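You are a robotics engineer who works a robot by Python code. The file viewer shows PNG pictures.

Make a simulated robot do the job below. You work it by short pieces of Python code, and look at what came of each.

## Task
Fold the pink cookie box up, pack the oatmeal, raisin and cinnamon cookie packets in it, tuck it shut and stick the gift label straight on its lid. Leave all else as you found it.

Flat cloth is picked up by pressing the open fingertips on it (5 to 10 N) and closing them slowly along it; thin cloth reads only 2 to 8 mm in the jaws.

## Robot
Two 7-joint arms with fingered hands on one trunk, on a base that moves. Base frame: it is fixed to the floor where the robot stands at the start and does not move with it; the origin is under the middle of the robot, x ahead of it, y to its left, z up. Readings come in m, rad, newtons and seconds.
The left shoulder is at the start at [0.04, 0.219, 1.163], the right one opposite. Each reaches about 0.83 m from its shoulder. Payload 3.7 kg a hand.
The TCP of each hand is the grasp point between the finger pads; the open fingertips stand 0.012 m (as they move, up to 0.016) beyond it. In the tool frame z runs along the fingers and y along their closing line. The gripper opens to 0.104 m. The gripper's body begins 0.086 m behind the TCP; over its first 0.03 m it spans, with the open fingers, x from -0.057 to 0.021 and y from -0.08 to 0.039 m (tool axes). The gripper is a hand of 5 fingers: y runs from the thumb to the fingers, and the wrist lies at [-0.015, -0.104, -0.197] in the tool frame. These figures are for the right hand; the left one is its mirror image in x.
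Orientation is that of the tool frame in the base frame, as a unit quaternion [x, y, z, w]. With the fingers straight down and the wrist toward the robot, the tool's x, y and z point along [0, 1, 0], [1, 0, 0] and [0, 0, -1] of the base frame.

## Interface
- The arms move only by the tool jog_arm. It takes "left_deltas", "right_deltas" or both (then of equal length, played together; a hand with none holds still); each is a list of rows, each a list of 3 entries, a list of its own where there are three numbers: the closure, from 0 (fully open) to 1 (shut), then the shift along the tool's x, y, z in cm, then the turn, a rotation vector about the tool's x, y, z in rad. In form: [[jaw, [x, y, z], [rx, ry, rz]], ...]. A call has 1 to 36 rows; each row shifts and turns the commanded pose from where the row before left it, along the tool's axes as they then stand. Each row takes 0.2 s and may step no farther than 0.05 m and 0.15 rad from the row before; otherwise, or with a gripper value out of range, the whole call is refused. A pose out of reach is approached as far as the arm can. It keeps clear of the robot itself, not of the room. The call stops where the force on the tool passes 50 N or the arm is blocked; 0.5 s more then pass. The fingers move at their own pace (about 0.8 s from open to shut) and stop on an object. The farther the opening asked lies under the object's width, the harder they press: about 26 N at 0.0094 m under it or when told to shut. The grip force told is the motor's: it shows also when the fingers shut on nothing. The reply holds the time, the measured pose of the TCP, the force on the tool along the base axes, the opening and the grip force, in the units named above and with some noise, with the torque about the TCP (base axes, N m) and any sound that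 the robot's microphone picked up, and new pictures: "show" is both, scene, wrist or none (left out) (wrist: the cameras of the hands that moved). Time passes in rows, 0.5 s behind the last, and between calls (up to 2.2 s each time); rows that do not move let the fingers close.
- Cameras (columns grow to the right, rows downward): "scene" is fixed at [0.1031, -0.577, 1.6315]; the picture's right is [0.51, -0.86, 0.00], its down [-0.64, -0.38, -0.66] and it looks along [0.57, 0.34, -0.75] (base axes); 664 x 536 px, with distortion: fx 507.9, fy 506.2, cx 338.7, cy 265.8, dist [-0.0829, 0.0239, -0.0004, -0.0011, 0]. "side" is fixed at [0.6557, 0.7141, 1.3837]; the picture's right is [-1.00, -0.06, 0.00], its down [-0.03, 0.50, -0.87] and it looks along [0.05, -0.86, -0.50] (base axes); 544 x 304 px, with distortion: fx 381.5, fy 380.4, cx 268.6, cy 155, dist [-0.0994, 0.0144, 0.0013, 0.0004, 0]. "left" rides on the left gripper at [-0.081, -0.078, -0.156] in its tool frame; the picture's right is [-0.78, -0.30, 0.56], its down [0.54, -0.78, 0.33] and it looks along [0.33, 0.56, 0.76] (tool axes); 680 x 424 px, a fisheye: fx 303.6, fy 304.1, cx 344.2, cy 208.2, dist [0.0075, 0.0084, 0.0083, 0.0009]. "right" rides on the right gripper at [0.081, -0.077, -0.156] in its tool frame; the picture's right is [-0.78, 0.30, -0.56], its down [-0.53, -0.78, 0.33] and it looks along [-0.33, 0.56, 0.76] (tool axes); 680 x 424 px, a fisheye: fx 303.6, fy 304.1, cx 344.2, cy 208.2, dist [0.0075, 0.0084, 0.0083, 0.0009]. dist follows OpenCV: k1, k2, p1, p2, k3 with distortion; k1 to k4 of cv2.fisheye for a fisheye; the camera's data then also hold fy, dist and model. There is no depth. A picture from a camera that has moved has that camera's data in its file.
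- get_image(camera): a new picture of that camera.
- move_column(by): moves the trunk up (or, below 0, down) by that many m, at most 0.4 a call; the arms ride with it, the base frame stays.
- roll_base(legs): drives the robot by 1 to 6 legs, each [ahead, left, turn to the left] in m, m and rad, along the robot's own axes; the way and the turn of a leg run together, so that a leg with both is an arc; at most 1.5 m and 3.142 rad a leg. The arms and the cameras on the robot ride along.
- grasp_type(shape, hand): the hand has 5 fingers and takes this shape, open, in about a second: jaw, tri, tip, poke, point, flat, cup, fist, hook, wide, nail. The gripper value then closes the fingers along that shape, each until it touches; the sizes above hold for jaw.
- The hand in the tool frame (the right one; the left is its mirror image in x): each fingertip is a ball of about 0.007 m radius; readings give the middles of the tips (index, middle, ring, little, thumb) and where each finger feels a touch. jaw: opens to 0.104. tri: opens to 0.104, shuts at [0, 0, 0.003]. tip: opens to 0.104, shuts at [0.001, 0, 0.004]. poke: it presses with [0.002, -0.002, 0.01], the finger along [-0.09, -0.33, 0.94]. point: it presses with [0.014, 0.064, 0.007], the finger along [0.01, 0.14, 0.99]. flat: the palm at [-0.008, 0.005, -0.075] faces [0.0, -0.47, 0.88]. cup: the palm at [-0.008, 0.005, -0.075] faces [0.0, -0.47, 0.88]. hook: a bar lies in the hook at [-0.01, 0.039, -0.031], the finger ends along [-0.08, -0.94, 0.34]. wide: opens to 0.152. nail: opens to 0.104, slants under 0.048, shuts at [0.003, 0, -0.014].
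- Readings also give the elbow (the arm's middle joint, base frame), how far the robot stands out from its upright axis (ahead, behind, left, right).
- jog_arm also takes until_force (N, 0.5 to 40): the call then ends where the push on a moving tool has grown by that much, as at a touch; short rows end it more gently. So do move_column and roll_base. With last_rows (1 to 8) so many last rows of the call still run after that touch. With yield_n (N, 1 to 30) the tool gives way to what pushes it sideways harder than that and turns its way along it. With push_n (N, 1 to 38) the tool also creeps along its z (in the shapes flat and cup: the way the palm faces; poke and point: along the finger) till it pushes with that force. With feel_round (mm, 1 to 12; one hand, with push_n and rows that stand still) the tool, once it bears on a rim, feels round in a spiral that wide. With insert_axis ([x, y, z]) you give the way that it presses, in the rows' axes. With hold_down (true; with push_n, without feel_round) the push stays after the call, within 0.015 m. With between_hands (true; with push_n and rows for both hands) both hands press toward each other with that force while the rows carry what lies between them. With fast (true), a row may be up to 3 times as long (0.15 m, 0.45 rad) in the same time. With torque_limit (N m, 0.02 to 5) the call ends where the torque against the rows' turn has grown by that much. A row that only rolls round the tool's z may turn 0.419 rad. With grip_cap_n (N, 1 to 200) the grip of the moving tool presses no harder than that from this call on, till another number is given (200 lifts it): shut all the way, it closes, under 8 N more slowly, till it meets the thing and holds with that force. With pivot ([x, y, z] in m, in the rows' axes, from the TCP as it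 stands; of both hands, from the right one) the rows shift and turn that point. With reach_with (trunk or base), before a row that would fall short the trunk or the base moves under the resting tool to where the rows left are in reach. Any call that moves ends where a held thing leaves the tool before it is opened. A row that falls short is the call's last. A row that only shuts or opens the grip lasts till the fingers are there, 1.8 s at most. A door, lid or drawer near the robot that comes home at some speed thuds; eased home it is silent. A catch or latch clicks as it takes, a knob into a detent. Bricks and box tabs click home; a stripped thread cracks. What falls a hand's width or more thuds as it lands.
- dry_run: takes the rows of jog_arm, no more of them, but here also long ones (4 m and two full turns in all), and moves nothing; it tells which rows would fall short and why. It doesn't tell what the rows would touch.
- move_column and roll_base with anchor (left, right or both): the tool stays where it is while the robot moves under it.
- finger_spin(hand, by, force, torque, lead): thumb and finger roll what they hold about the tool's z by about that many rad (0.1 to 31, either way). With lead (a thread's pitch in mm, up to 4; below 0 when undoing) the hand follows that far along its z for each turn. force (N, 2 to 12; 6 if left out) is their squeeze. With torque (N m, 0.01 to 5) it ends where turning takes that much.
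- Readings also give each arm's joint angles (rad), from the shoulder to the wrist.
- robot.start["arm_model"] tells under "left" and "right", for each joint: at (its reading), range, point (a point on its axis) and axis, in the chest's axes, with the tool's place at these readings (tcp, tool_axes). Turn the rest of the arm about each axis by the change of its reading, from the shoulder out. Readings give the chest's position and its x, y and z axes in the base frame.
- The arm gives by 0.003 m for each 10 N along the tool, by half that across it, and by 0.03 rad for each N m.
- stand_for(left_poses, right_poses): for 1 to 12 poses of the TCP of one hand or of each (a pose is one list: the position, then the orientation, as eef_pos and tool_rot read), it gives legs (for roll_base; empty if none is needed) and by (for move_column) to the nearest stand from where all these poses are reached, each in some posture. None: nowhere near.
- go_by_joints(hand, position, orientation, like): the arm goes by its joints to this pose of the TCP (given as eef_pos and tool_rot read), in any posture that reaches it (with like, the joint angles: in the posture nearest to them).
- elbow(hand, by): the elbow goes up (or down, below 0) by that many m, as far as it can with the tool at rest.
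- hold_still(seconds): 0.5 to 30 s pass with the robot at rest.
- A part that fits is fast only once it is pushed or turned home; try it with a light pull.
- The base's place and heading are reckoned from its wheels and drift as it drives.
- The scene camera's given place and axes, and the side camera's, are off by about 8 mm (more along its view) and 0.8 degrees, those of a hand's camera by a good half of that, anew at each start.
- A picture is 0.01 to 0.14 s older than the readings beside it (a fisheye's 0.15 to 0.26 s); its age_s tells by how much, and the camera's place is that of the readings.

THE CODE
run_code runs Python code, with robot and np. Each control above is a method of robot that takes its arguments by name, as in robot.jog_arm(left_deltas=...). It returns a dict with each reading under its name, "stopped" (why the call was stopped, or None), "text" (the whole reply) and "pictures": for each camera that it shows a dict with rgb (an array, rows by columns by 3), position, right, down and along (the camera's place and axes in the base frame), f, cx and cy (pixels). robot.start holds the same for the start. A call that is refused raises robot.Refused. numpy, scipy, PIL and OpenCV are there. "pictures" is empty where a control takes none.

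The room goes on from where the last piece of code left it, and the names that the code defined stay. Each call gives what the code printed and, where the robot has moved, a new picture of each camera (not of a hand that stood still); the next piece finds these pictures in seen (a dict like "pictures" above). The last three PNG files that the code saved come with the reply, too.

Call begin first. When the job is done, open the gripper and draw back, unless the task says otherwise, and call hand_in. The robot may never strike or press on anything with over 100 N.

Request:
begin()

```text
The code runs in /workdir/runs/start0.
clock: 0.0
left_eef_pos: [0.589, 0.0362, 1.0501]
left_tool_rot: [0.706, 0.708, -0.001, -0.001]
left_contact_force: [-0.1, -0.1, 0.2]
left_moment: [0.02, 0.02, 0.01]
left_finger_gap: 0.1038
left_gripper_force: 0.0
left_shape: jaw
left_fingertips: [[-0.0054, 0.0572, 0.0025], [0.0111, 0.0592, 0.0041], [0.028, 0.0599, -0.0004], [0.0426, 0.0578, -0.0187], [0.0004, -0.0589, 0.0016]]
left_joint angles: [1.487, 0.291, -1.164, 1.468, 0.864, -1.623, 1.011]
left_elbow: [0.3453, 0.2921, 1.1476]
right_eef_pos: [0.4203, -0.3178, 1.1235]
right_tool_rot: [0.707, 0.707, -0.001, 0.0]
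right_contact_force: [0.3, -0.8, 1.0]
right_moment: [-0.02, -0.02, 0.0]
right_finger_gap: 0.1036
right_gripper_force: 0.1
right_shape: jaw
right_fingertips: [[0.006, 0.0573, 0.0029], [-0.011, 0.059, 0.0037], [-0.0273, 0.0595, -0.0001], [-0.0431, 0.0569, -0.0191], [-0.0001, -0.0594, 0.0018]]
right_joint angles: [1.25, 1.178, -0.562, 2.112, -1.813, 1.799, -2.41]
right_elbow: [0.1714, -0.5092, 1.141]
trunk travel left (down, up): [-0.4, 0.071]
robot x, y, heading: [-0.0008, -0.001, -0.005]
stands out: [0.665, 0.343, 0.365, 0.587]
chest position: [0.0027, -0.0017, 1.1634]
chest axes: [[1.0, 0.0, -0.0023], [0.0, 1.0, 0.0014], [0.0023, -0.0014, 1.0]]
at 0 s; pictures: scene, right, left, side
```

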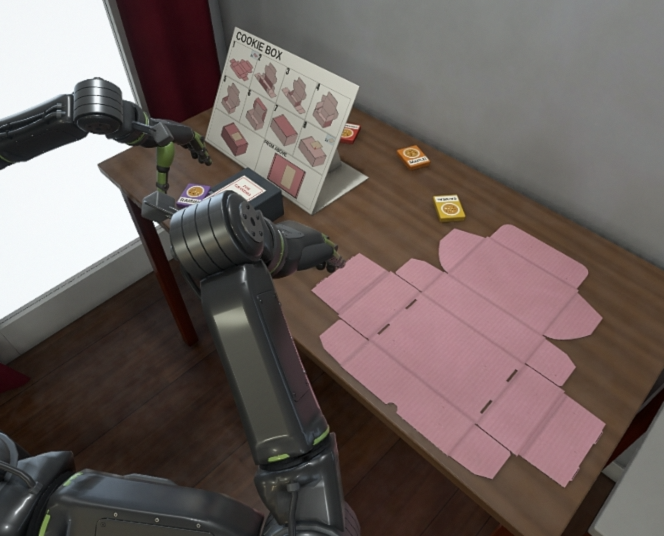

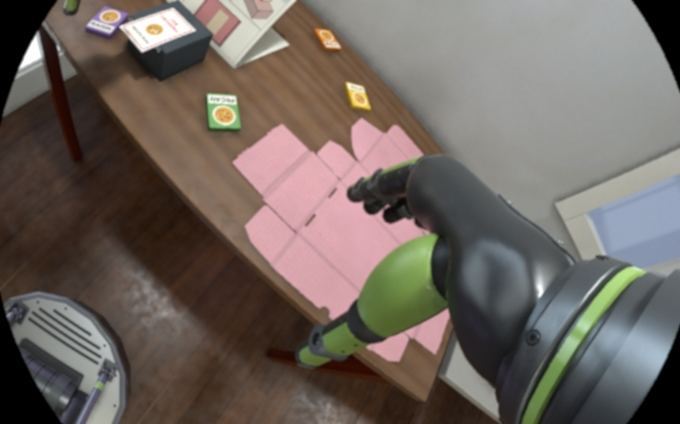

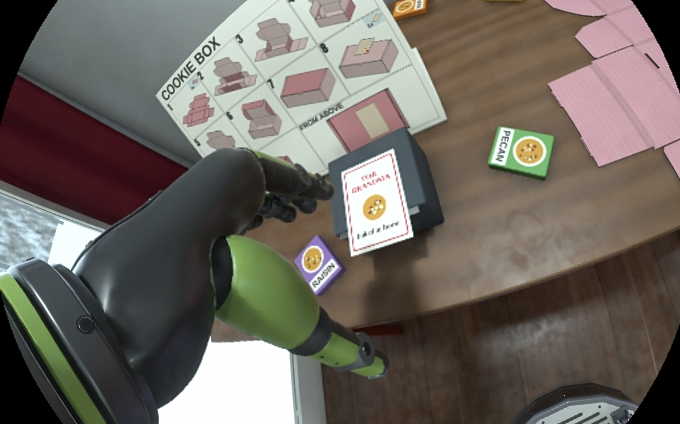

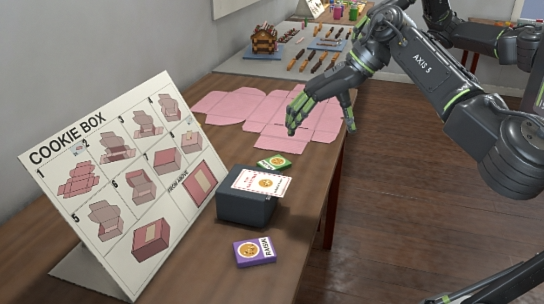

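```python
import cv2, json, os
from PIL import Image
st=robot.start
print(st.keys())
for k,v in st['pictures'].items():
    print(k,{a:(b if a!='rgb' else b.shape) for a,b in v.items()})
print(st['arm_model'])
print(os.getcwd(), os.listdir('.'))
def crop(img,x0,y0,x1,y1,s,name):
    c=img[y0:y1,x0:x1]
    c=cv2.resize(c,None,fx=s,fy=s,interpolation=cv2.INTER_CUBIC)
    Image.fromarray(c).save(name)
P=st['pictures']
crop(P['scene']['rgb'],190,15,390,225,5,'a.png')
crop(P['side']['rgb'],0,60,250,304,4,'b.png')
crop(P['left']['rgb'],140,0,460,260,4,'c.png')
```

```text
dict_keys(['stopped', 'text', 'clock', 'left_eef_pos', 'left_tool_rot', 'left_contact_force', 'left_moment', 'left_finger_gap', 'left_gripper_force', 'left_shape', 'left_fingertips', 'left_joint angles', 'left_elbow', 'right_eef_pos', 'right_tool_rot', 'right_contact_force', 'right_moment', 'right_finger_gap', 'right_gripper_force', 'right_shape', 'right_fingertips', 'right_joint angles', 'right_elbow', 'trunk travel left (down, up)', 'robot x, y, heading', 'stands out', 'chest position', 'chest axes', 'pictures', 'arm_model'])
scene {'position': array([ 0.1031, -0.577 ,  1.6315]), 'right': array([ 0.5102, -0.8601,  0.    ]), 'down': array([-0.6444, -0.3822, -0.6623]), 'along': array([ 0.5696,  0.3379, -0.7492]), 'f': 507.9, 'cx': 338.7, 'cy': 265.8, 'fy': 506.2, 'dist': array([-0.0829,  0.0239, -0.0004, -0.0011,  0.    ]), 'model': 'radial', 'age_s': 0.114, 'rgb': (536, 664, 3)}
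right {'position': array([ 0.3425, -0.2361,  1.2806]), 'right': array([ 0.2959, -0.7762,  0.5568]), 'down': array([-0.7769, -0.5346, -0.3325]), 'along': array([ 0.5558, -0.3341, -0.7612]), 'f': 303.6, 'cx': 344.2, 'cy': 208.2, 'fy': 304.1, 'dist': array([0.0075, 0.0084, 0.0083, 0.0009]), 'model': 'fisheye', 'age_s': 0.255, 'rgb': (424, 680, 3)}
left {'position': array([ 0.5117, -0.0464,  1.2053]), 'right': array([-0.2976, -0.7755, -0.5567]), 'down': array([-0.7773,  0.5354, -0.3303]), 'along': array([ 0.5543,  0.3344, -0.7622]), 'f': 303.6, 'cx': 344.2, 'cy': 208.2, 'fy': 304.1, 'dist': array([0.0075, 0.0084, 0.0083, 0.0009]), 'model': 'fisheye', 'age_s': 0.257, 'rgb': (424, 680, 3)}
side {'position': array([0.6557, 0.7141, 1.3837]), 'right': array([-0.998 , -0.0632,  0.    ]), 'down': array([-0.0317,  0.5006, -0.8651]), 'along': array([ 0.0547, -0.8634, -0.5016]), 'f': 381.5, 'cx': 268.6, 'cy': 155.0, 'fy': 380.4, 'dist': array([-0.0994,  0.0144,  0.0013,  0.0004,  0.    ]), 'model': 'radial', 'age_s': 0.123, 'rgb': (304, 544, 3)}
{'left': {'at': [1.48615, 0.29147, -1.16344, 1.46817, 0.86429, -1.62351, 1.01089], 'range': [[-1.15192, 2.96706], [-0.40143, 2.56563], [-2.56563, 2.56563], [0.03491, 2.51327], [-2.86234, 2.86234], [-2.00713, 2.00713], [-3.00197, 3.00197]], 'point': [[0.0373, 0.1523, 0.0005], [0.0373, 0.2208, 0.0004], [0.1282, 0.2482, -0.0072], [0.346, 0.2944, -0.0173], [0.4011, 0.2227, 0.0145], [0.4791, 0.0545, 0.0871], [0.5123, 0.0544, 0.0432]], 'axis': [[0.0, -1.0, 0.0014], [0.0822, 0.0014, 0.9966], [-0.9546, -0.2873, 0.0792], [0.038, -0.3808, -0.9239], [-0.3918, 0.8449, -0.3643], [-0.6746, -0.533, -0.5107], [-0.6041, 0.0012, 0.7969]], 'slides': [False, False, False, False, False, False, False], 'tcp': [0.5841, 0.0392, -0.1098], 'tool_axes': [[-0.0011, 1.0,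 -0.0023], [1.0, 0.0011, 0.0029], [0.0029, -0.0023, -1.0]]}, 'right': {'at': [1.24983, 1.1774, -0.56165, 2.11115, -1.8127, 1.79961, -2.411], 'range': [[-1.15192, 2.96706], [-0.40143, 2.56563], [-2.56563, 2.56563], [0.03491, 2.51327], [-2.86234, 2.86234], [-2.00713, 2.00713], [-3.00197, 3.00197]], 'point': [[0.0373, -0.1489, 0.0009], [0.0373, -0.2175, 0.001], [0.072, -0.3054, -0.0103], [0.1674, -0.5064, -0.0237], [0.2225, -0.4591, 0.0389], [0.3102, -0.3295, 0.1619], [0.3435, -0.3296, 0.1181]], 'axis': [[0.0, -1.0, 0.0014], [-0.3132, -0.0014, -0.9497], [0.364, -0.9238, -0.1187], [-0.5756, -0.3233, 0.7511], [0.4407, 0.6511, 0.618], [-0.5309, 0.7442, -0.4055], [0.605, -0.0023, -0.7962]], 'slides': [False, False, False, False, False, False, False], 'tcp': [0.4155, -0.315, -0.035], 'tool_axes': [[0.0007, 1.0, -0.0023], [1.0, -0.0007, 0.004], [0.004, -0.0023, -1.0]]}}
/workdir/runs/start0 ['now.json', '.link', '.new', '.mark', '.shown', 'printed.txt', 'pics']
at 0 s; pictures: a.png, b.png, c.png
```

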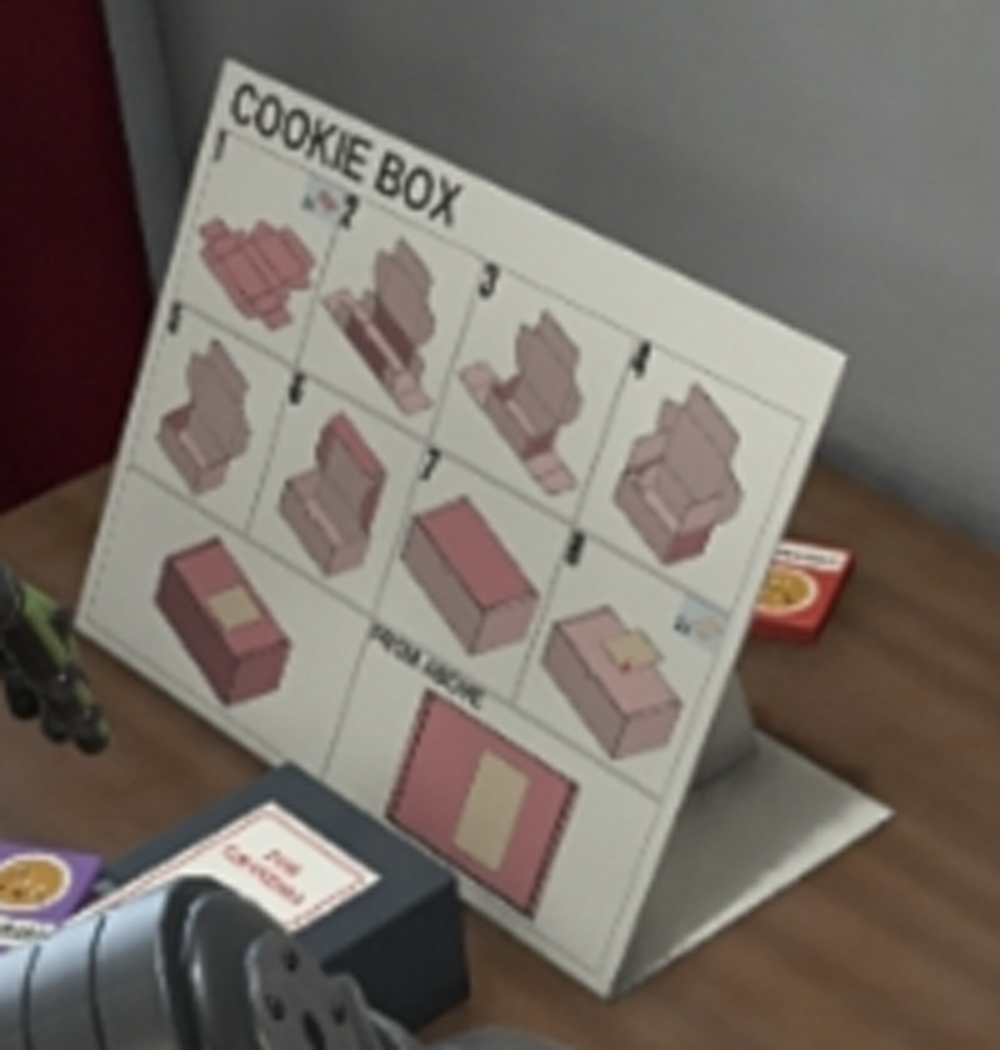

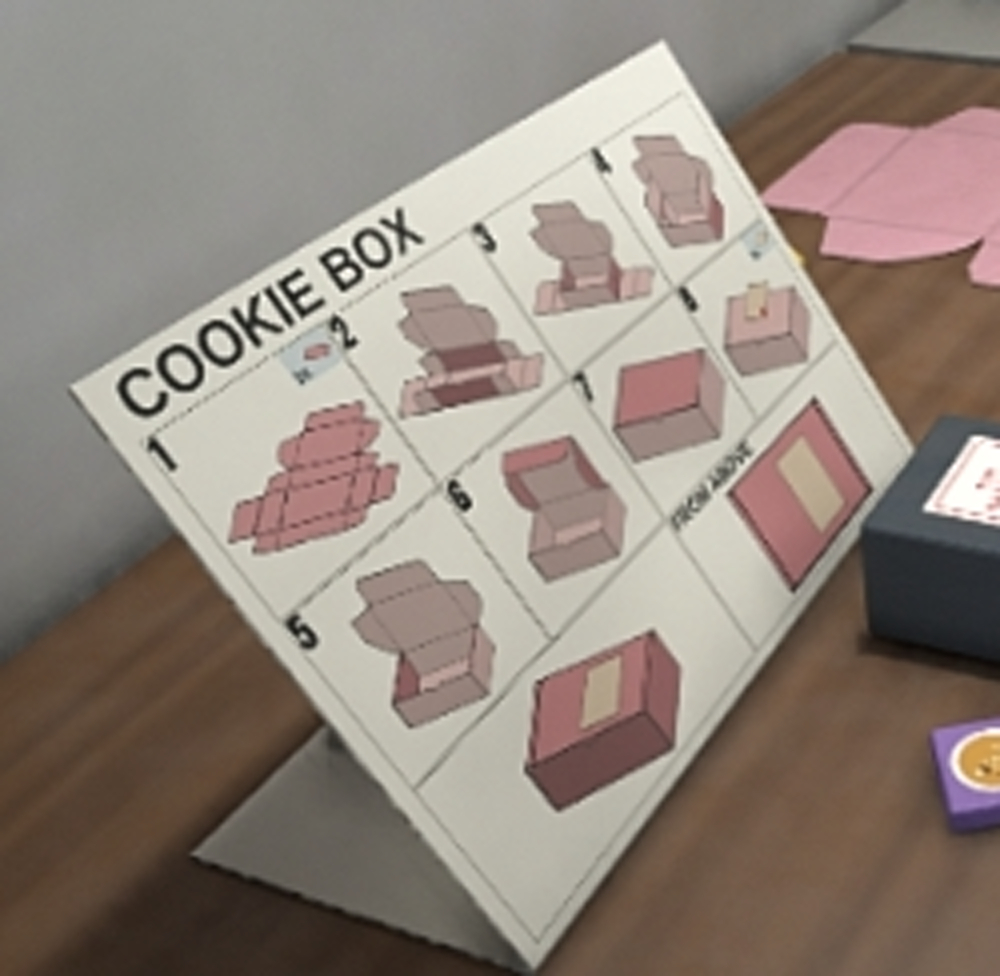

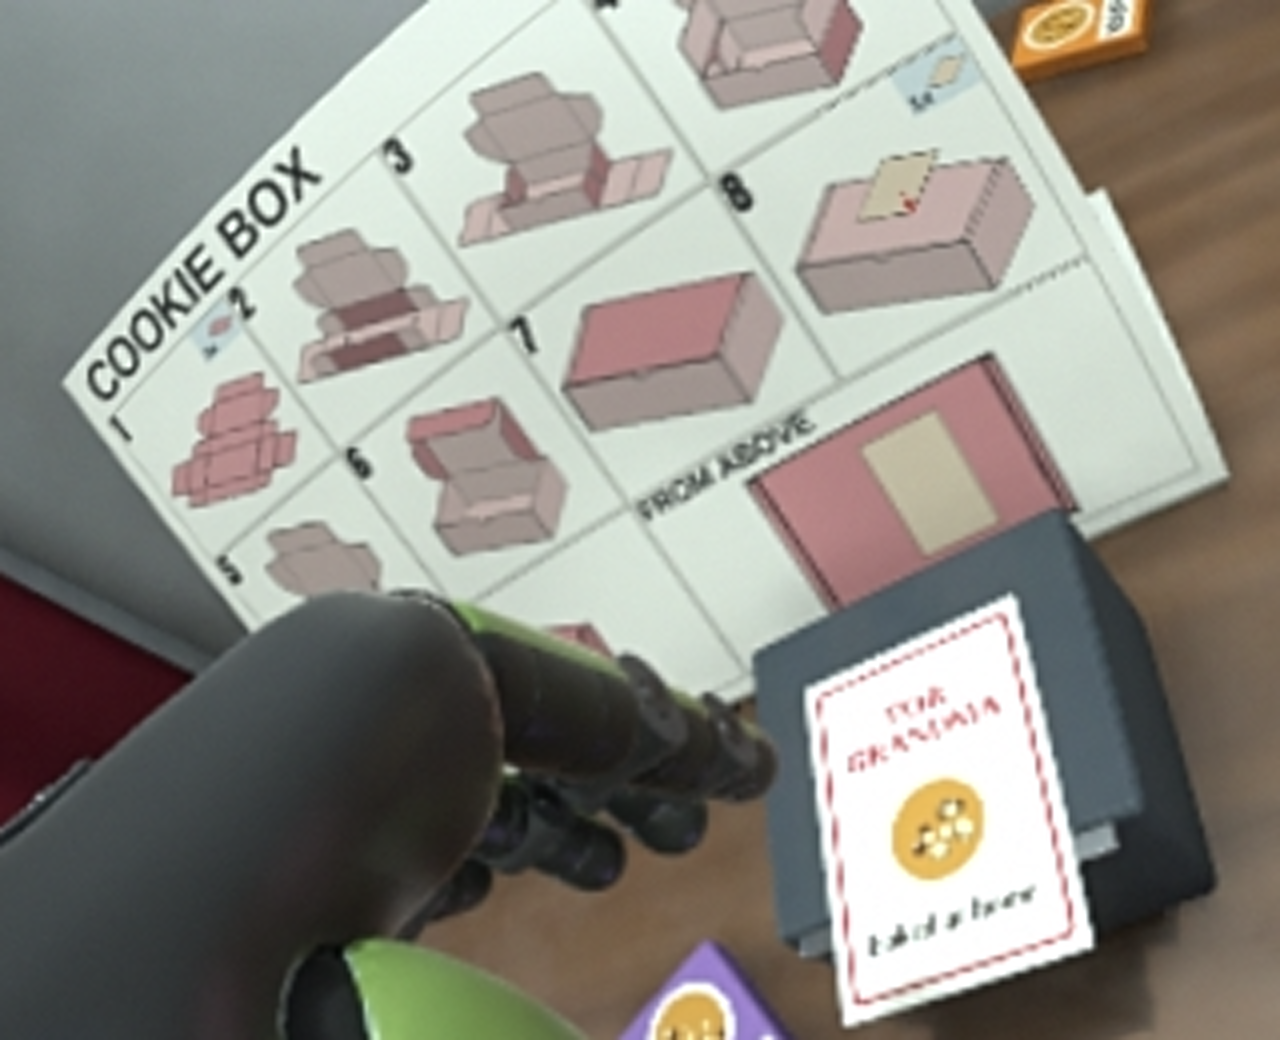

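```python
from scipy.spatial.transform import Rotation as Rot
np.set_printoptions(precision=4,suppress=True,linewidth=160)
def Kof(c): return np.array([[c['f'],0,c['cx']],[0,c['fy'],c['cy']],[0,0,1.]])
def Rof(c): return np.stack([c['right'],c['down'],c['along']],1)
def ray(c,u,v):
    p=np.array([[[u,v]]],float)
    if c['model']=='fisheye': n=cv2.fisheye.undistortPoints(p,Kof(c),np.array(c['dist'],float))[0,0]
    else: n=cv2.undistortPointsIter(p,Kof(c),np.array(c['dist'],float),None,None,(3,50,1e-9))[0,0]
    d=Rof(c)@np.array([n[0],n[1],1.]); return np.array(c['position'],float), d/np.linalg.norm(d)
def onz(c,u,v,z):
    o,d=ray(c,u,v); return o+d*(z-o[2])/d[2]
def proj(c,P):
    P=np.atleast_2d(np.array(P,float)); q=(P-c['position'])@Rof(c)
    if c['model']=='fisheye':
        r=np.hypot(q[:,0],q[:,1]); th=np.arctan2(r,q[:,2]); k=c['dist']
        td=th*(1+k[0]*th**2+k[1]*th**4+k[2]*th**6+k[3]*th**8); s=td/np.maximum(r,1e-9)
        return np.stack([c['f']*q[:,0]*s+c['cx'],c['fy']*q[:,1]*s+c['cy']],1)
    x=q[:,0]/q[:,2];y=q[:,1]/q[:,2];r2=x*x+y*y;k=c['dist']
    rad=1+k[0]*r2+k[1]*r2**2+k[4]*r2**3
    xd=x*rad+2*k[2]*x*y+k[3]*(r2+2*x*x); yd=y*rad+k[2]*(r2+2*y*y)+2*k[3]*x*y
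    return np.stack([c['f']*xd+c['cx'],c['fy']*yd+c['cy']],1)
def tri(*obs):
    A=np.zeros((3,3));b=np.zeros(3);rs=[]
    for c,u,v in obs:
        o,d=ray(c,u,v);M=np.eye(3)-np.outer(d,d);A+=M;b+=M@o;rs.append((o,M))
    p=np.linalg.solve(A,b); return p,[round(float(np.linalg.norm(M@(p-o))),4) for o,M in rs]
def ortho(c,z,x0,x1,y0,y1,res=0.001,name=None,grid=0.05):
    xs=np.arange(x1,x0,-res);ys=np.arange(y1,y0,-res)
    X,Y=np.meshgrid(xs,ys,indexing='ij')
    uv=proj(c,np.stack([X.ravel(),Y.ravel(),np.full(X.size,z)],1)).astype(np.float32)
    im=cv2.remap(c['rgb'],uv[:,0].reshape(X.shape),uv[:,1].reshape(X.shape),cv2.INTER_CUBIC)
    im=np.ascontiguousarray(im)
    if grid:
        for x in np.arange(np.ceil(x0/grid)*grid,x1,grid):
            r=int(round((x1-x)/res)); cv2.line(im,(0,r),(12,r),(255,255,0),1); cv2.putText(im,'%.2f'%x,(14,r+4),0,0.4,(255,255,0),1)
            for y in np.arange(np.ceil(y0/grid)*grid,y1,grid):
                cv2.drawMarker(im,(int(round((y1-y)/res)),r),(0,255,255),0,5,1)
        for y in np.arange(np.ceil(y0/grid)*grid,y1,grid):
            q=int(round((y1-y)/res)); cv2.line(im,(q,0),(q,12),(255,255,0),1); cv2.putText(im,'%.2f'%y,(q-16,24),0,0.4,(255,255,0),1)
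    if name: Image.fromarray(im).save(name)
    return im
crop(P['scene']['rgb'],290,200,630,510,4,'a.png')
print(tri((P['left'],597,165),(P['right'],233,161)))
print(tri((P['left'],549,83),(P['right'],283,124),(P['scene'],359,253)))
print(tri((P['right'],233,161),(P['scene'],311,291)))
print(tri((P['left'],532,153),(P['right'],224,116),(P['side'],270,164)))
print(tri((P['left'],313,259),(P['right'],110,16),(P['side'],249,250),(P['scene'],196,191)))
```

```text
(array([ 0.6127, -0.212 ,  0.8463]), [0.0022, 0.0022])
(array([ 0.7439, -0.2454,  0.8514]), [0.0019, 0.0057, 0.0039])
(array([ 0.611 , -0.2112,  0.8487]), [0.0018, 0.0018])
(array([ 0.6906, -0.1551,  0.8413]), [0.0104, 0.0111, 0.0186])
(array([0.7214, 0.1814, 0.8566]), [0.0042, 0.0077, 0.0072, 0.0019])
at 0 s; pictures: a.png
```

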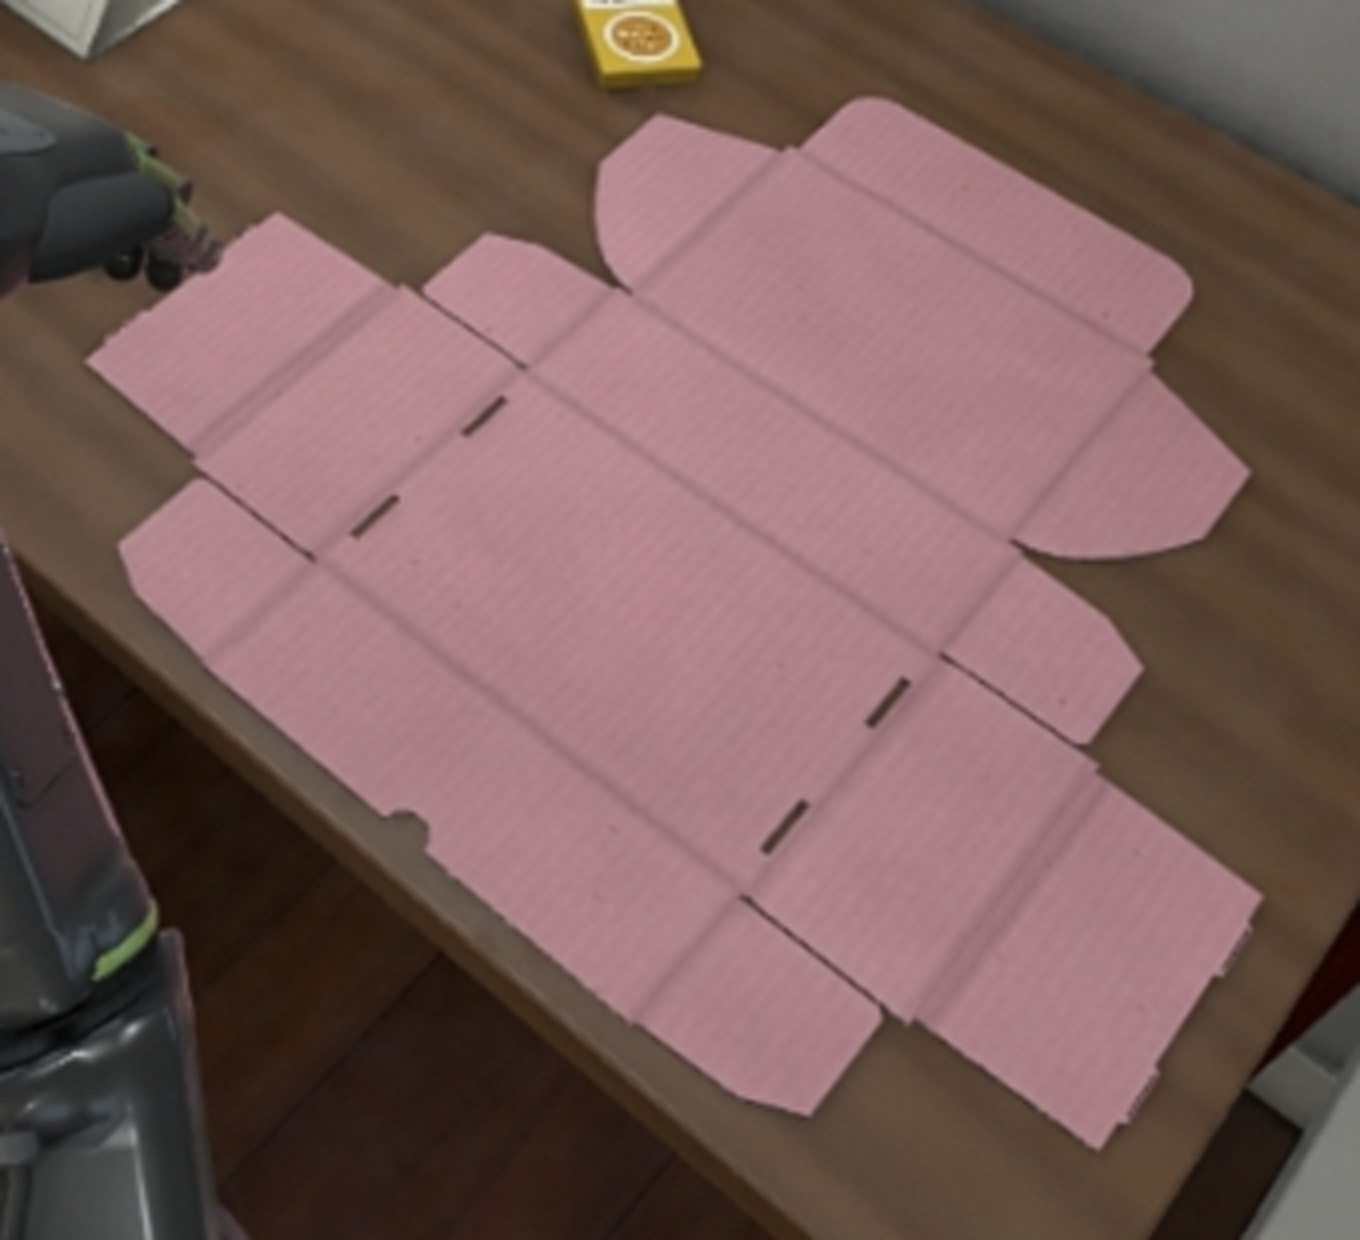

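```python
ortho(P['scene'],0.847,0.40,1.15,-0.95,-0.05,0.0008,'a.png')
ortho(P['scene'],0.847,0.40,1.25,-0.3,0.5,0.0008,'b.png')
ortho(P['right'],0.847,0.40,1.25,-0.95,0.4,0.001,'c.png');
```

```text
at 0 s; pictures: a.png, b.png, c.png
```

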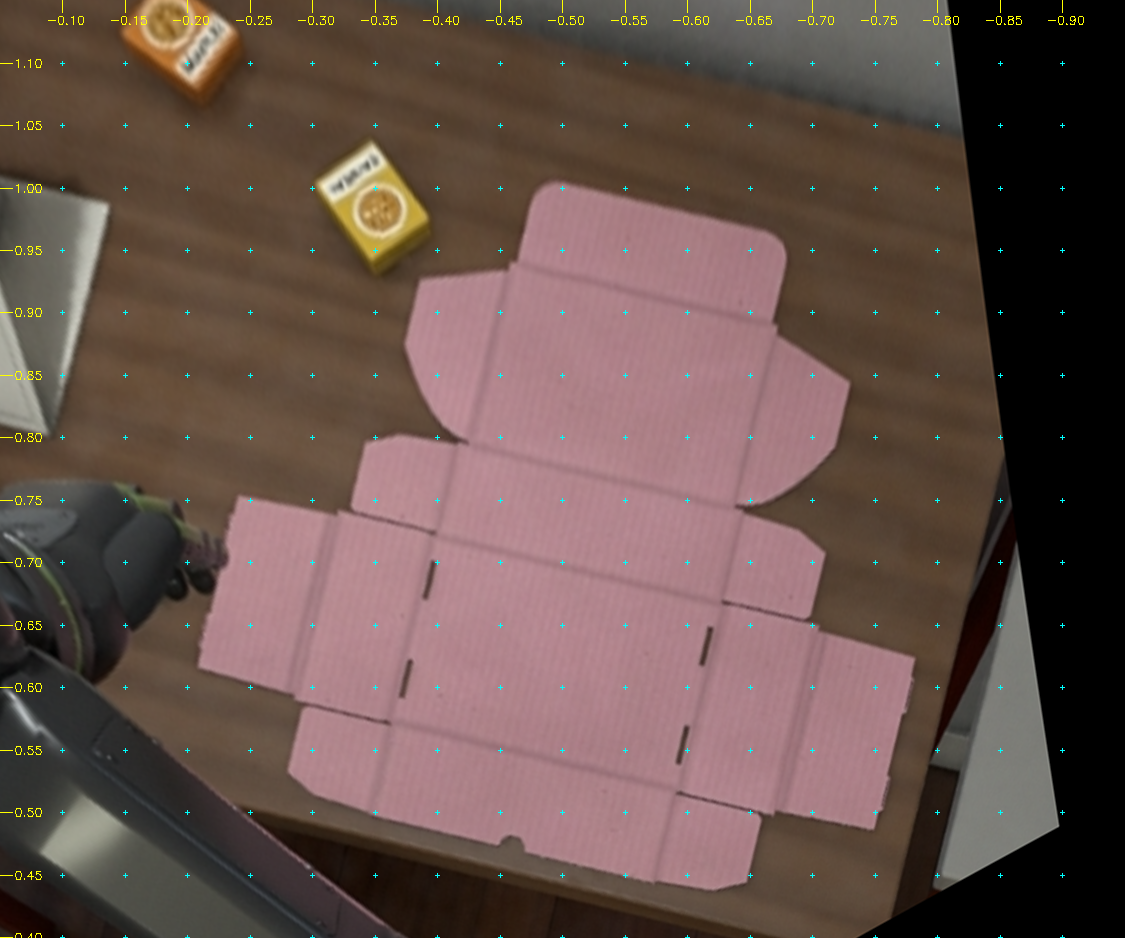

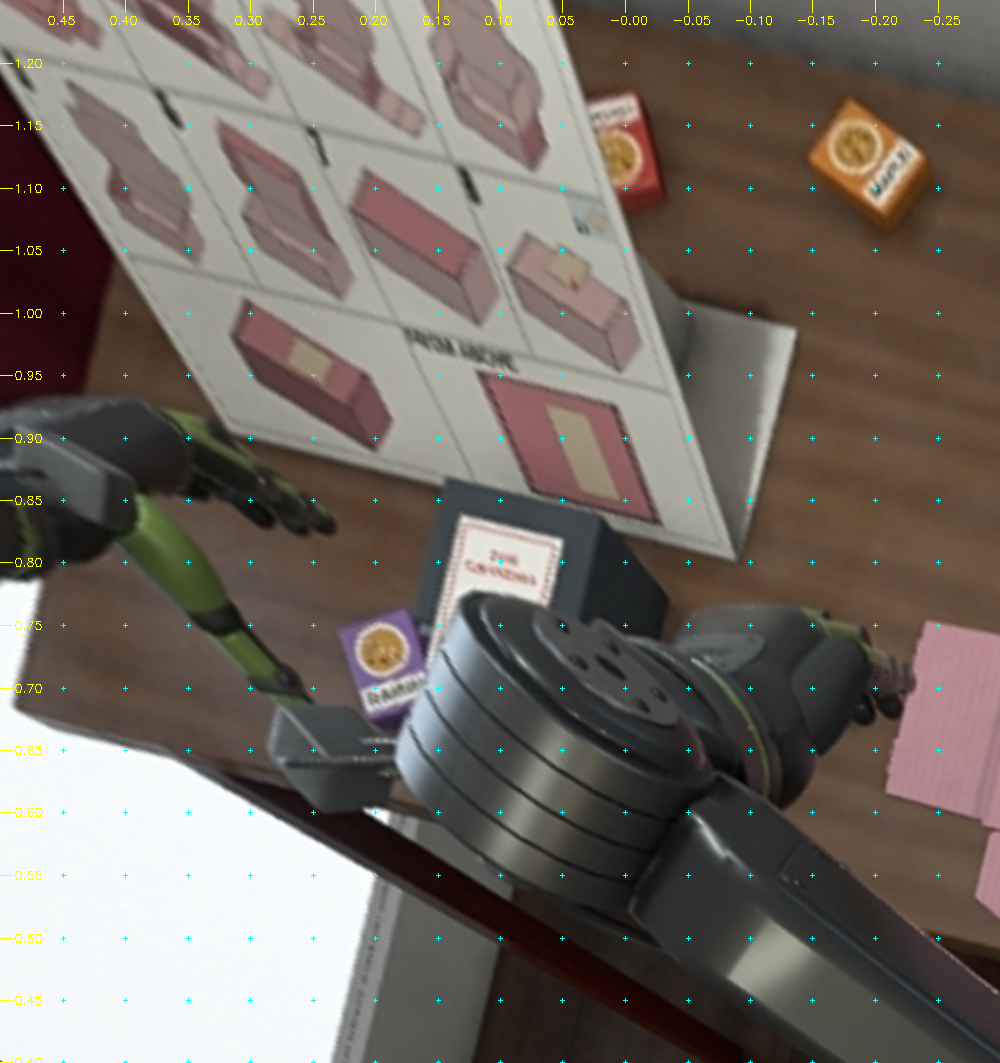

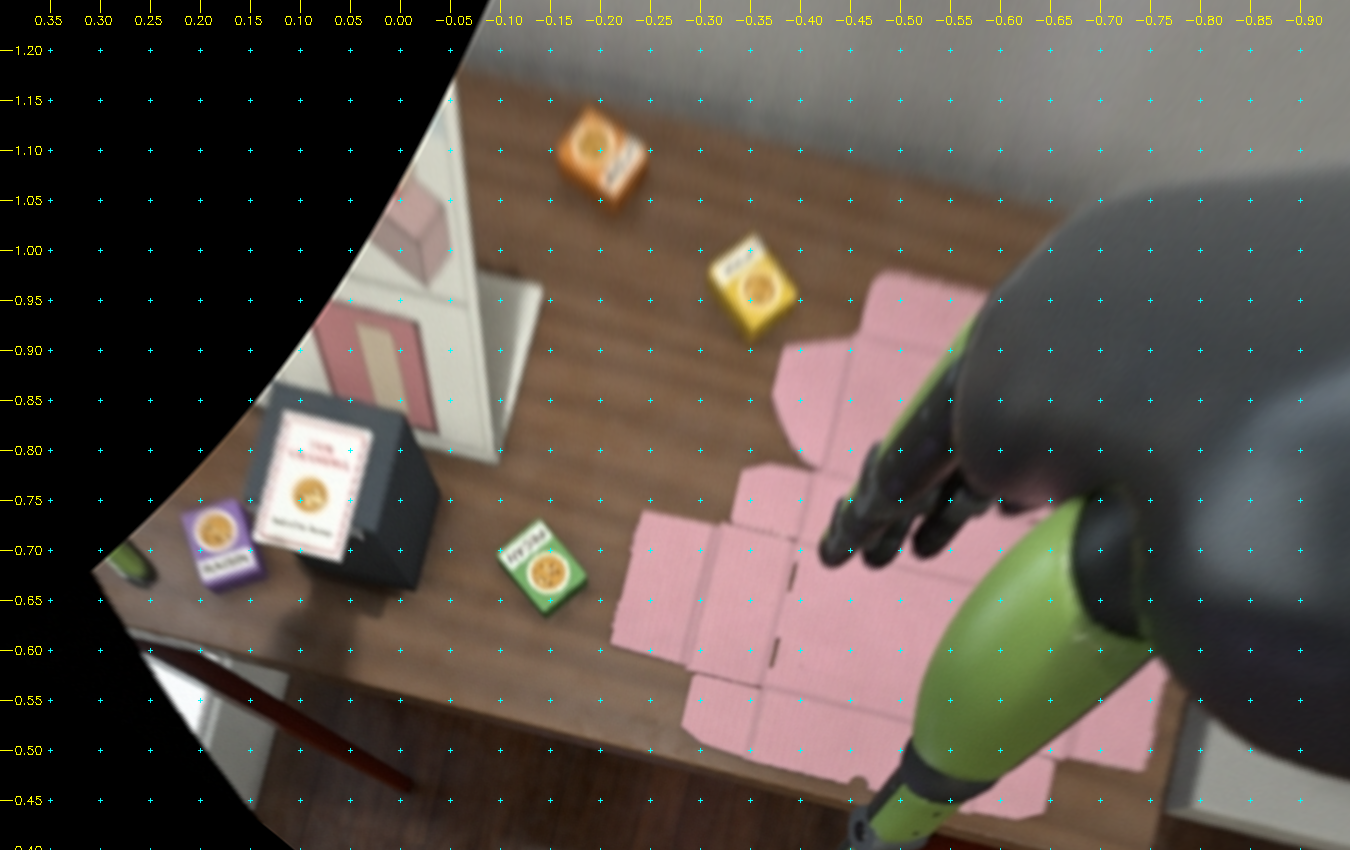

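```python
import time
S={'r':st}
def upd(r):
    if 'left_eef_pos' in r: S['r']=r
    return r
def pose(h):
    r=S['r']; return np.array(r[h+'_eef_pos'],float), Rot.from_quat(r[h+'_tool_rot']).as_matrix()
def tips(h):
    p,R=pose(h); return p+np.array(S['r'][h+'_fingertips'])@R.T
def Rz(a): return Rot.from_euler('z',a,degrees=True).as_matrix()
def Ry(a): return Rot.from_euler('y',a,degrees=True).as_matrix()
def Rx(a): return Rot.from_euler('x',a,degrees=True).as_matrix()
RD=np.array([[0,1,0],[1,0,0],[0,0,-1.]]).T
def q(R): return Rot.from_matrix(R).as_quat().tolist()
def PQ(p,R): return list(map(float,p))+q(R)
th=-13.9
c0=np.array([0.62,-0.495,0.847])
def B(u,v,w=0): return c0+Rz(th)@np.array([u,v,w])
L=[PQ(B(0,0,0.01),Rz(th-30)@RD),PQ(B(0,0.28,0.01),Rz(th-30)@RD),PQ(B(-0.12,0.1,0.01),Rz(th-30)@RD),PQ(B(0.25,0.18,0.01),Rz(th-30)@RD)]
Rr=[PQ(B(0,0,0.01),Rz(th+30)@RD),PQ(B(0,-0.28,0.01),Rz(th+30)@RD),PQ(B(-0.12,-0.1,0.01),Rz(th+30)@RD),PQ(B(0.25,-0.18,0.01),Rz(th+30)@RD)]
r=robot.stand_for(left_poses=L,right_poses=Rr)
print(r)
```

```text
{'stopped': None, 'text': 'legs: [[0.3, -0.3, 0.0], [0.0, 0.0, -0.262]]\nby: -0.3', 'legs': [[0.3, -0.3, 0.0], [0.0, 0.0, -0.262]], 'by': -0.3, 'pictures': {}}
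at 0 s; pictures: scene, side
```

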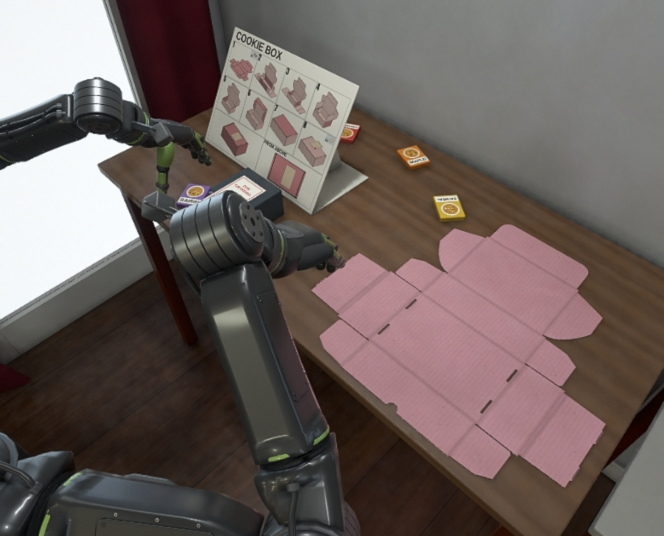

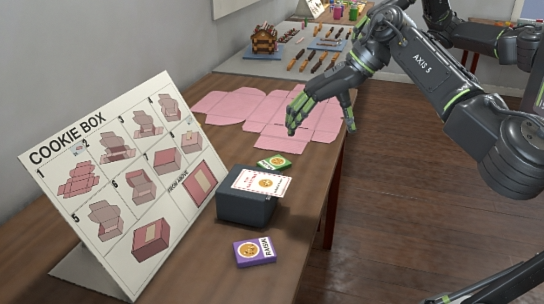

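```python
from scipy.optimize import least_squares
AM=st['arm_model']
def fk_c(h,qv):
    m=AM[h]; R=np.eye(3); t=np.zeros(3); pts=[]
    for i in range(7):
        a=np.array(m['axis'][i]);a/=np.linalg.norm(a);p=np.array(m['point'][i])
        pts.append(R@p+t)
        Ri=Rot.from_rotvec(a*(qv[i]-m['at'][i])).as_matrix()
        t=R@(p-Ri@p)+t; R=R@Ri
    return R@np.array(m['tcp'])+t, R@Rot.from_matrix(np.array(m['tool_axes']).T).as_matrix(), np.array(pts)
def chest():
    r=S['r']; return np.array(r['chest position']), np.array(r['chest axes']).T
def fk(h,qv,ch=None):
    cp,cR=ch or chest(); p,R,pts=fk_c(h,qv); return cp+cR@p,cR@R,cp+pts@cR.T
def joints(h): return np.array(S['r'][h+'_joint angles'])
def ik(h,p,R,q0=None,ch=None,w=0.002,margin=0.08):
    q0=joints(h) if q0 is None else np.array(q0); rg=np.array(AM[h]['range']);lo=rg[:,0]+margin;hi=rg[:,1]-margin
    def f(x):
        pp,RR,_=fk(h,x,ch); return np.r_[pp-p,0.2*Rot.from_matrix(RR@R.T).as_rotvec(),w*(x-q0)]
    s=least_squares(f,np.clip(q0,lo+1e-3,hi-1e-3),bounds=(lo,hi),max_nfev=60)
    return s.x, float(np.linalg.norm(s.fun[:6]))
for h in('left','right'):
    p,R,pts=fk(h,joints(h)); print(p,pose(h)[0]); print(pts)
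    p,R,pts=fk_c(h,np.zeros(7)); print('zero',p,R,pts)
def rows_for(p0,R0,wps,jaw,step=0.03,ang=0.12):
    rows=[];p=np.array(p0,float);R=R0
    for wp in wps:
        pt=np.array(wp[0],float);Rt=R if wp[1] is None else wp[1]; j=wp[2] if len(wp)>2 and wp[2] is not None else jaw
        rv=Rot.from_matrix(R.T@Rt).as_rotvec(); n=max(1,int(np.ceil(max(np.linalg.norm(pt-p)/step,np.linalg.norm(rv)/ang)-1e-9)))
        d=(pt-p)/n; dR=Rot.from_rotvec(rv/n).as_matrix()
        for i in range(n):
            rows.append([float(j),(100*R.T@d).tolist(),(rv/n).tolist()]); R=R@dR
        p=pt;jaw=j
    return rows
JAW={'left':0.0,'right':0.0}
def rep(h,r=None):
    r=r or S['r']; print(h,'p',np.array(r[h+'_eef_pos']),'F',r[h+'_contact_force'],'M',r[h+'_moment'],'gap',r[h+'_finger_gap'],'gf',r[h+'_gripper_force'],'stop',r['stopped'])
def extra(r):
    for l in r['text'].split('\n'):
        k=l.split(':')[0]
        if not any(k.endswith(s) for s in('eef_pos','tool_rot','contact_force','moment','finger_gap','gripper_force','shape','fingertips','joint angles','elbow','clock','(down, up)','heading','stands out','chest position','chest axes')): print('   >',l)
def move(h,wps,jaw=None,step=0.03,ang=0.12,quiet=False,**kw):
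    if jaw is None: jaw=JAW[h]
    p,R=pose(h); rows=rows_for(p,R,wps,jaw,step,ang)
    for i in range(0,len(rows),36):
        r=upd(robot.jog_arm(**{h+'_deltas':rows[i:i+36]},**kw)); JAW[h]=rows[i:i+36][-1][0]
        if not quiet: extra(r)
        if r['stopped']: break
    if not quiet: rep(h)
    return r
def dry(h,wps):
    p,R=pose(h); rows=rows_for(p,R,wps,JAW[h],0.045,0.14)
    if len(rows)>36: rows=rows_for(p,R,wps,JAW[h],0.2,0.5)
    r=robot.dry_run(**{h+'_deltas':rows}); print(r['text']); return r
def img(cam):
    r=robot.get_image(camera=cam); return r['pictures'][cam]
```

```text
[0.5867 0.0374 1.0526] [0.589  0.0362 1.0501]
[[0.04   0.1506 1.164 ]
 [0.04   0.2191 1.164 ]
 [0.1309 0.2465 1.1563]
 [0.3487 0.2926 1.146 ]
 [0.4038 0.2208 1.1775]
 [0.4819 0.0524 1.2497]
 [0.515  0.0524 1.2058]]
zero [ 0.004   0.2047 -0.8301] [[-0.0001  0.8001 -0.5999]
 [ 1.     -0.0008 -0.0012]
 [-0.0015 -0.5999 -0.8001]] [[ 0.0373  0.1523  0.0005]
 [ 0.0373  0.2208  0.0004]
 [ 0.0375  0.2207 -0.0948]
 [ 0.058   0.2204 -0.3168]
 [ 0.0382  0.2203 -0.4106]
 [ 0.0387  0.22   -0.6097]
 [ 0.0388  0.2199 -0.6647]]
[ 0.4181 -0.3166  1.127 ] [ 0.4203 -0.3178  1.1235]
[[ 0.04   -0.1506  1.164 ]
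 [ 0.04   -0.2192  1.164 ]
 [ 0.0746 -0.3071  1.1525]
 [ 0.1699 -0.5081  1.1387]
 [ 0.2251 -0.4609  1.2012]
 [ 0.3131 -0.3313  1.3241]
 [ 0.3463 -0.3314  1.2802]]
zero [ 0.0039 -0.2037 -0.8295] [[ 0.      0.8001 -0.5999]
 [ 1.     -0.0009 -0.0011]
 [-0.0014 -0.5999 -0.8001]] [[ 0.0373 -0.1489  0.0009]
 [ 0.0373 -0.2175  0.001 ]
 [ 0.0375 -0.2176 -0.0942]
 [ 0.058  -0.2179 -0.3161]
 [ 0.0382 -0.2181 -0.4099]
 [ 0.0387 -0.2184 -0.609 ]
 [ 0.0388 -0.2185 -0.664 ]]
at 0 s; pictures: none, as the robot has not moved
```

```python
r=upd(robot.roll_base(legs=[[0.0,-0.375,0.0],[0.15,0,0],[0,0,np.radians(-13.6)]]))
print(r['text'])
```

```text
clock: 5.1
left_eef_pos: [0.7256, -0.4819, 1.0496]
left_tool_rot: [0.786, 0.618, 0.0, -0.001]
left_contact_force: [-0.2, 0.0, 0.1]
left_moment: [0.03, 0.01, 0.04]
left_finger_gap: 0.1038
left_gripper_force: 0.1
left_shape: jaw
left_fingertips: [[-0.0054, 0.0572, 0.0025], [0.0111, 0.0592, 0.0041], [0.028, 0.0599, -0.0004], [0.0426, 0.0578, -0.0187], [0.0004, -0.0589, 0.0016]]
left_joint angles: [1.487, 0.291, -1.164, 1.468, 0.864, -1.625, 1.011]
left_elbow: [0.5533, -0.1735, 1.1463]
right_eef_pos: [0.4778, -0.7882, 1.1244]
right_tool_rot: [0.786, 0.618, 0.0, -0.001]
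right_contact_force: [-0.8, 0.1, -0.7]
right_moment: [0.0, 0.02, -0.01]
right_finger_gap: 0.1038
right_gripper_force: 0.0
right_shape: jaw
right_fingertips: [[0.006, 0.0573, 0.0029], [-0.011, 0.059, 0.0037], [-0.0273, 0.0595, -0.0001], [-0.0431, 0.0569, -0.0191], [-0.0001, -0.0594, 0.0018]]
right_joint angles: [1.25, 1.178, -0.56, 2.11, -1.81, 1.799, -2.412]
right_elbow: [0.1902, -0.9121, 1.1366]
trunk travel left (down, up): [-0.4, 0.071]
robot x, y, heading: [0.1465, -0.3779, -0.243]
stands out: [0.665, 0.343, 0.365, 0.587]
chest position: [0.146, -0.3799, 1.1629]
chest axes: [[0.9713, -0.238, -0.0021], [0.238, 0.9713, 0.0017], [0.0016, -0.0021, 1.0]]
at 5 s; pictures: scene, right, left, side
```

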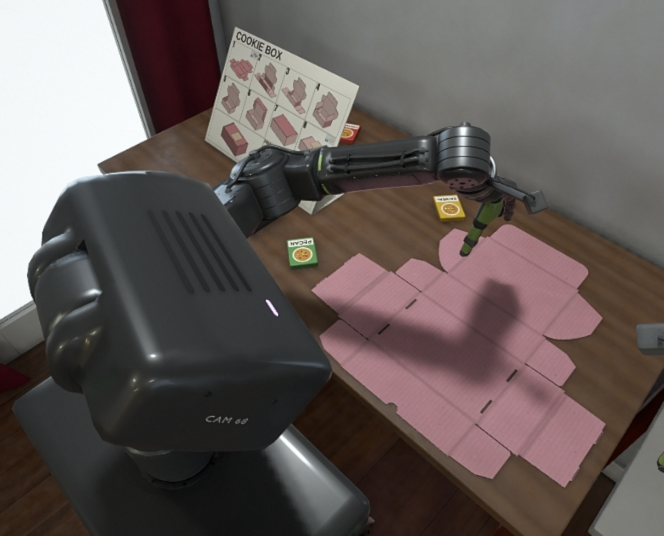

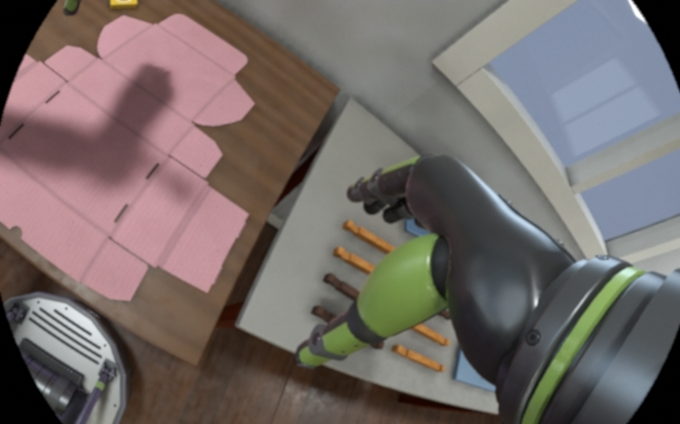

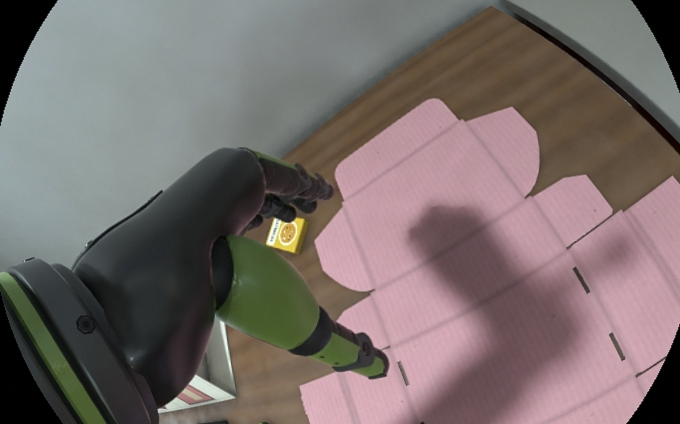

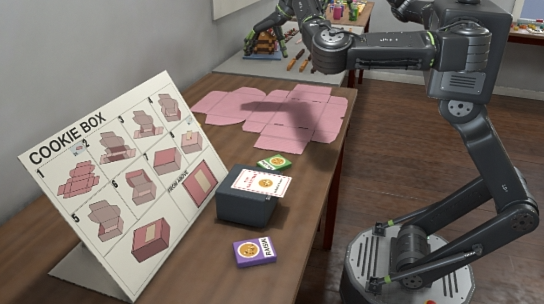

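```python
def RW(yaw=0,pitch=0,roll=0):
    # hand down; pitch>0 tips the fingers forward (along tool y), yaw about the vertical from the blank's forward axis
    return Rz(th+yaw)@Ry(-pitch)@Rx(roll)@RD
views=[]
def snap(h):
    robot.hold_still(seconds=0.5)
    r=robot.get_image(camera=h); c=r['pictures'][h]
    if h+'_eef_pos' in r: upd(r)
    c=dict(c); c['tool']=pose(h); c['hand']=h
    return c
move('left',[(B(0.05,0.17,0.16),RW(-40))])
views.append(snap('left'))
move('left',[(B(0.0,0.25,0.10),RW(-70))])
views.append(snap('left'))
move('left',[(B(0.10,0.12,0.08),RW(-10))])
views.append(snap('left'))
move('left',[(B(0.05,0.30,0.2),RW(-30))])
move('right',[(B(0.02,-0.2,0.2),RW(30))])
views.append(snap('right'))
move('right',[(B(0.0,-0.22,0.10),RW(70))])
views.append(snap('right'))
move('right',[(B(0.10,-0.12,0.08),RW(10))])
views.append(snap('right'))
print(joints('left'),joints('right'))
im=np.vstack([np.hstack([views[i]['rgb'],views[i+3]['rgb']]) for i in range(3)])
Image.fromarray(im).save('a.png')
```

```text
> left joints allow a turn about the tool's z of: [1.745, -3.316]
left p [ 0.7095 -0.3415  1.006 ] F [-0.4, 0.8, -0.3] M [-0.01, -0.02, 0.0] gap 0.1038 gf 0.2 stop None
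   > left joints allow a turn about the tool's z of: [2.443, -3.316]
left p [ 0.6789 -0.2515  0.9485] F [-0.3, -0.3, 0.1] M [0.02, 0.03, 0.0] gap 0.1038 gf 0.1 stop None
   > left joints allow a turn about the tool's z of: [1.745, -2.094]
left p [ 0.7478 -0.4035  0.9267] F [-0.6, 0.2, 0.3] M [-0.04, 0.01, -0.02] gap 0.1038 gf 0.1 stop None
   > left joints allow a turn about the tool's z of: [1.396, -3.142]
left p [ 0.7383 -0.216   1.0488] F [-0.6, -0.4, 0.2] M [0.01, 0.02, 0.0] gap 0.1038 gf 0.1 stop None
   > right joints allow a turn about the tool's z of: [6.109, -0.175]
right p [ 0.5919 -0.6921  1.047 ] F [-0.1, 0.6, -0.1] M [-0.01, -0.03, 0.0] gap 0.1038 gf 0.0 stop None
   > right hand out of reach, approached as far as the arm can: row 2 (row 2: joint 7 at its end (1 is at the shoulder); short by 0.008 m and 0.052 rad)
   > right joints allow a turn about the tool's z of: [6.109, 0.0]
right p [ 0.5847 -0.6968  1.0232] F [-0.4, 0.3, 0.0] M [0.04, 0.03, 0.02] gap 0.1038 gf 0.0 stop None
   > right joints allow a turn about the tool's z of: [2.094, -0.524]
right p [ 0.6888 -0.6332  0.9269] F [0.2, 0.1, 0.3] M [0.01, 0.01, 0.0] gap 0.1038 gf 0.0 stop None
[ 1.292  1.03  -0.899  1.646  1.435 -1.36   0.014] [ 1.539  0.623 -1.642  1.618 -2.129  1.07  -2.159]
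at 23 s; pictures: scene, right, left, side, a.png
```

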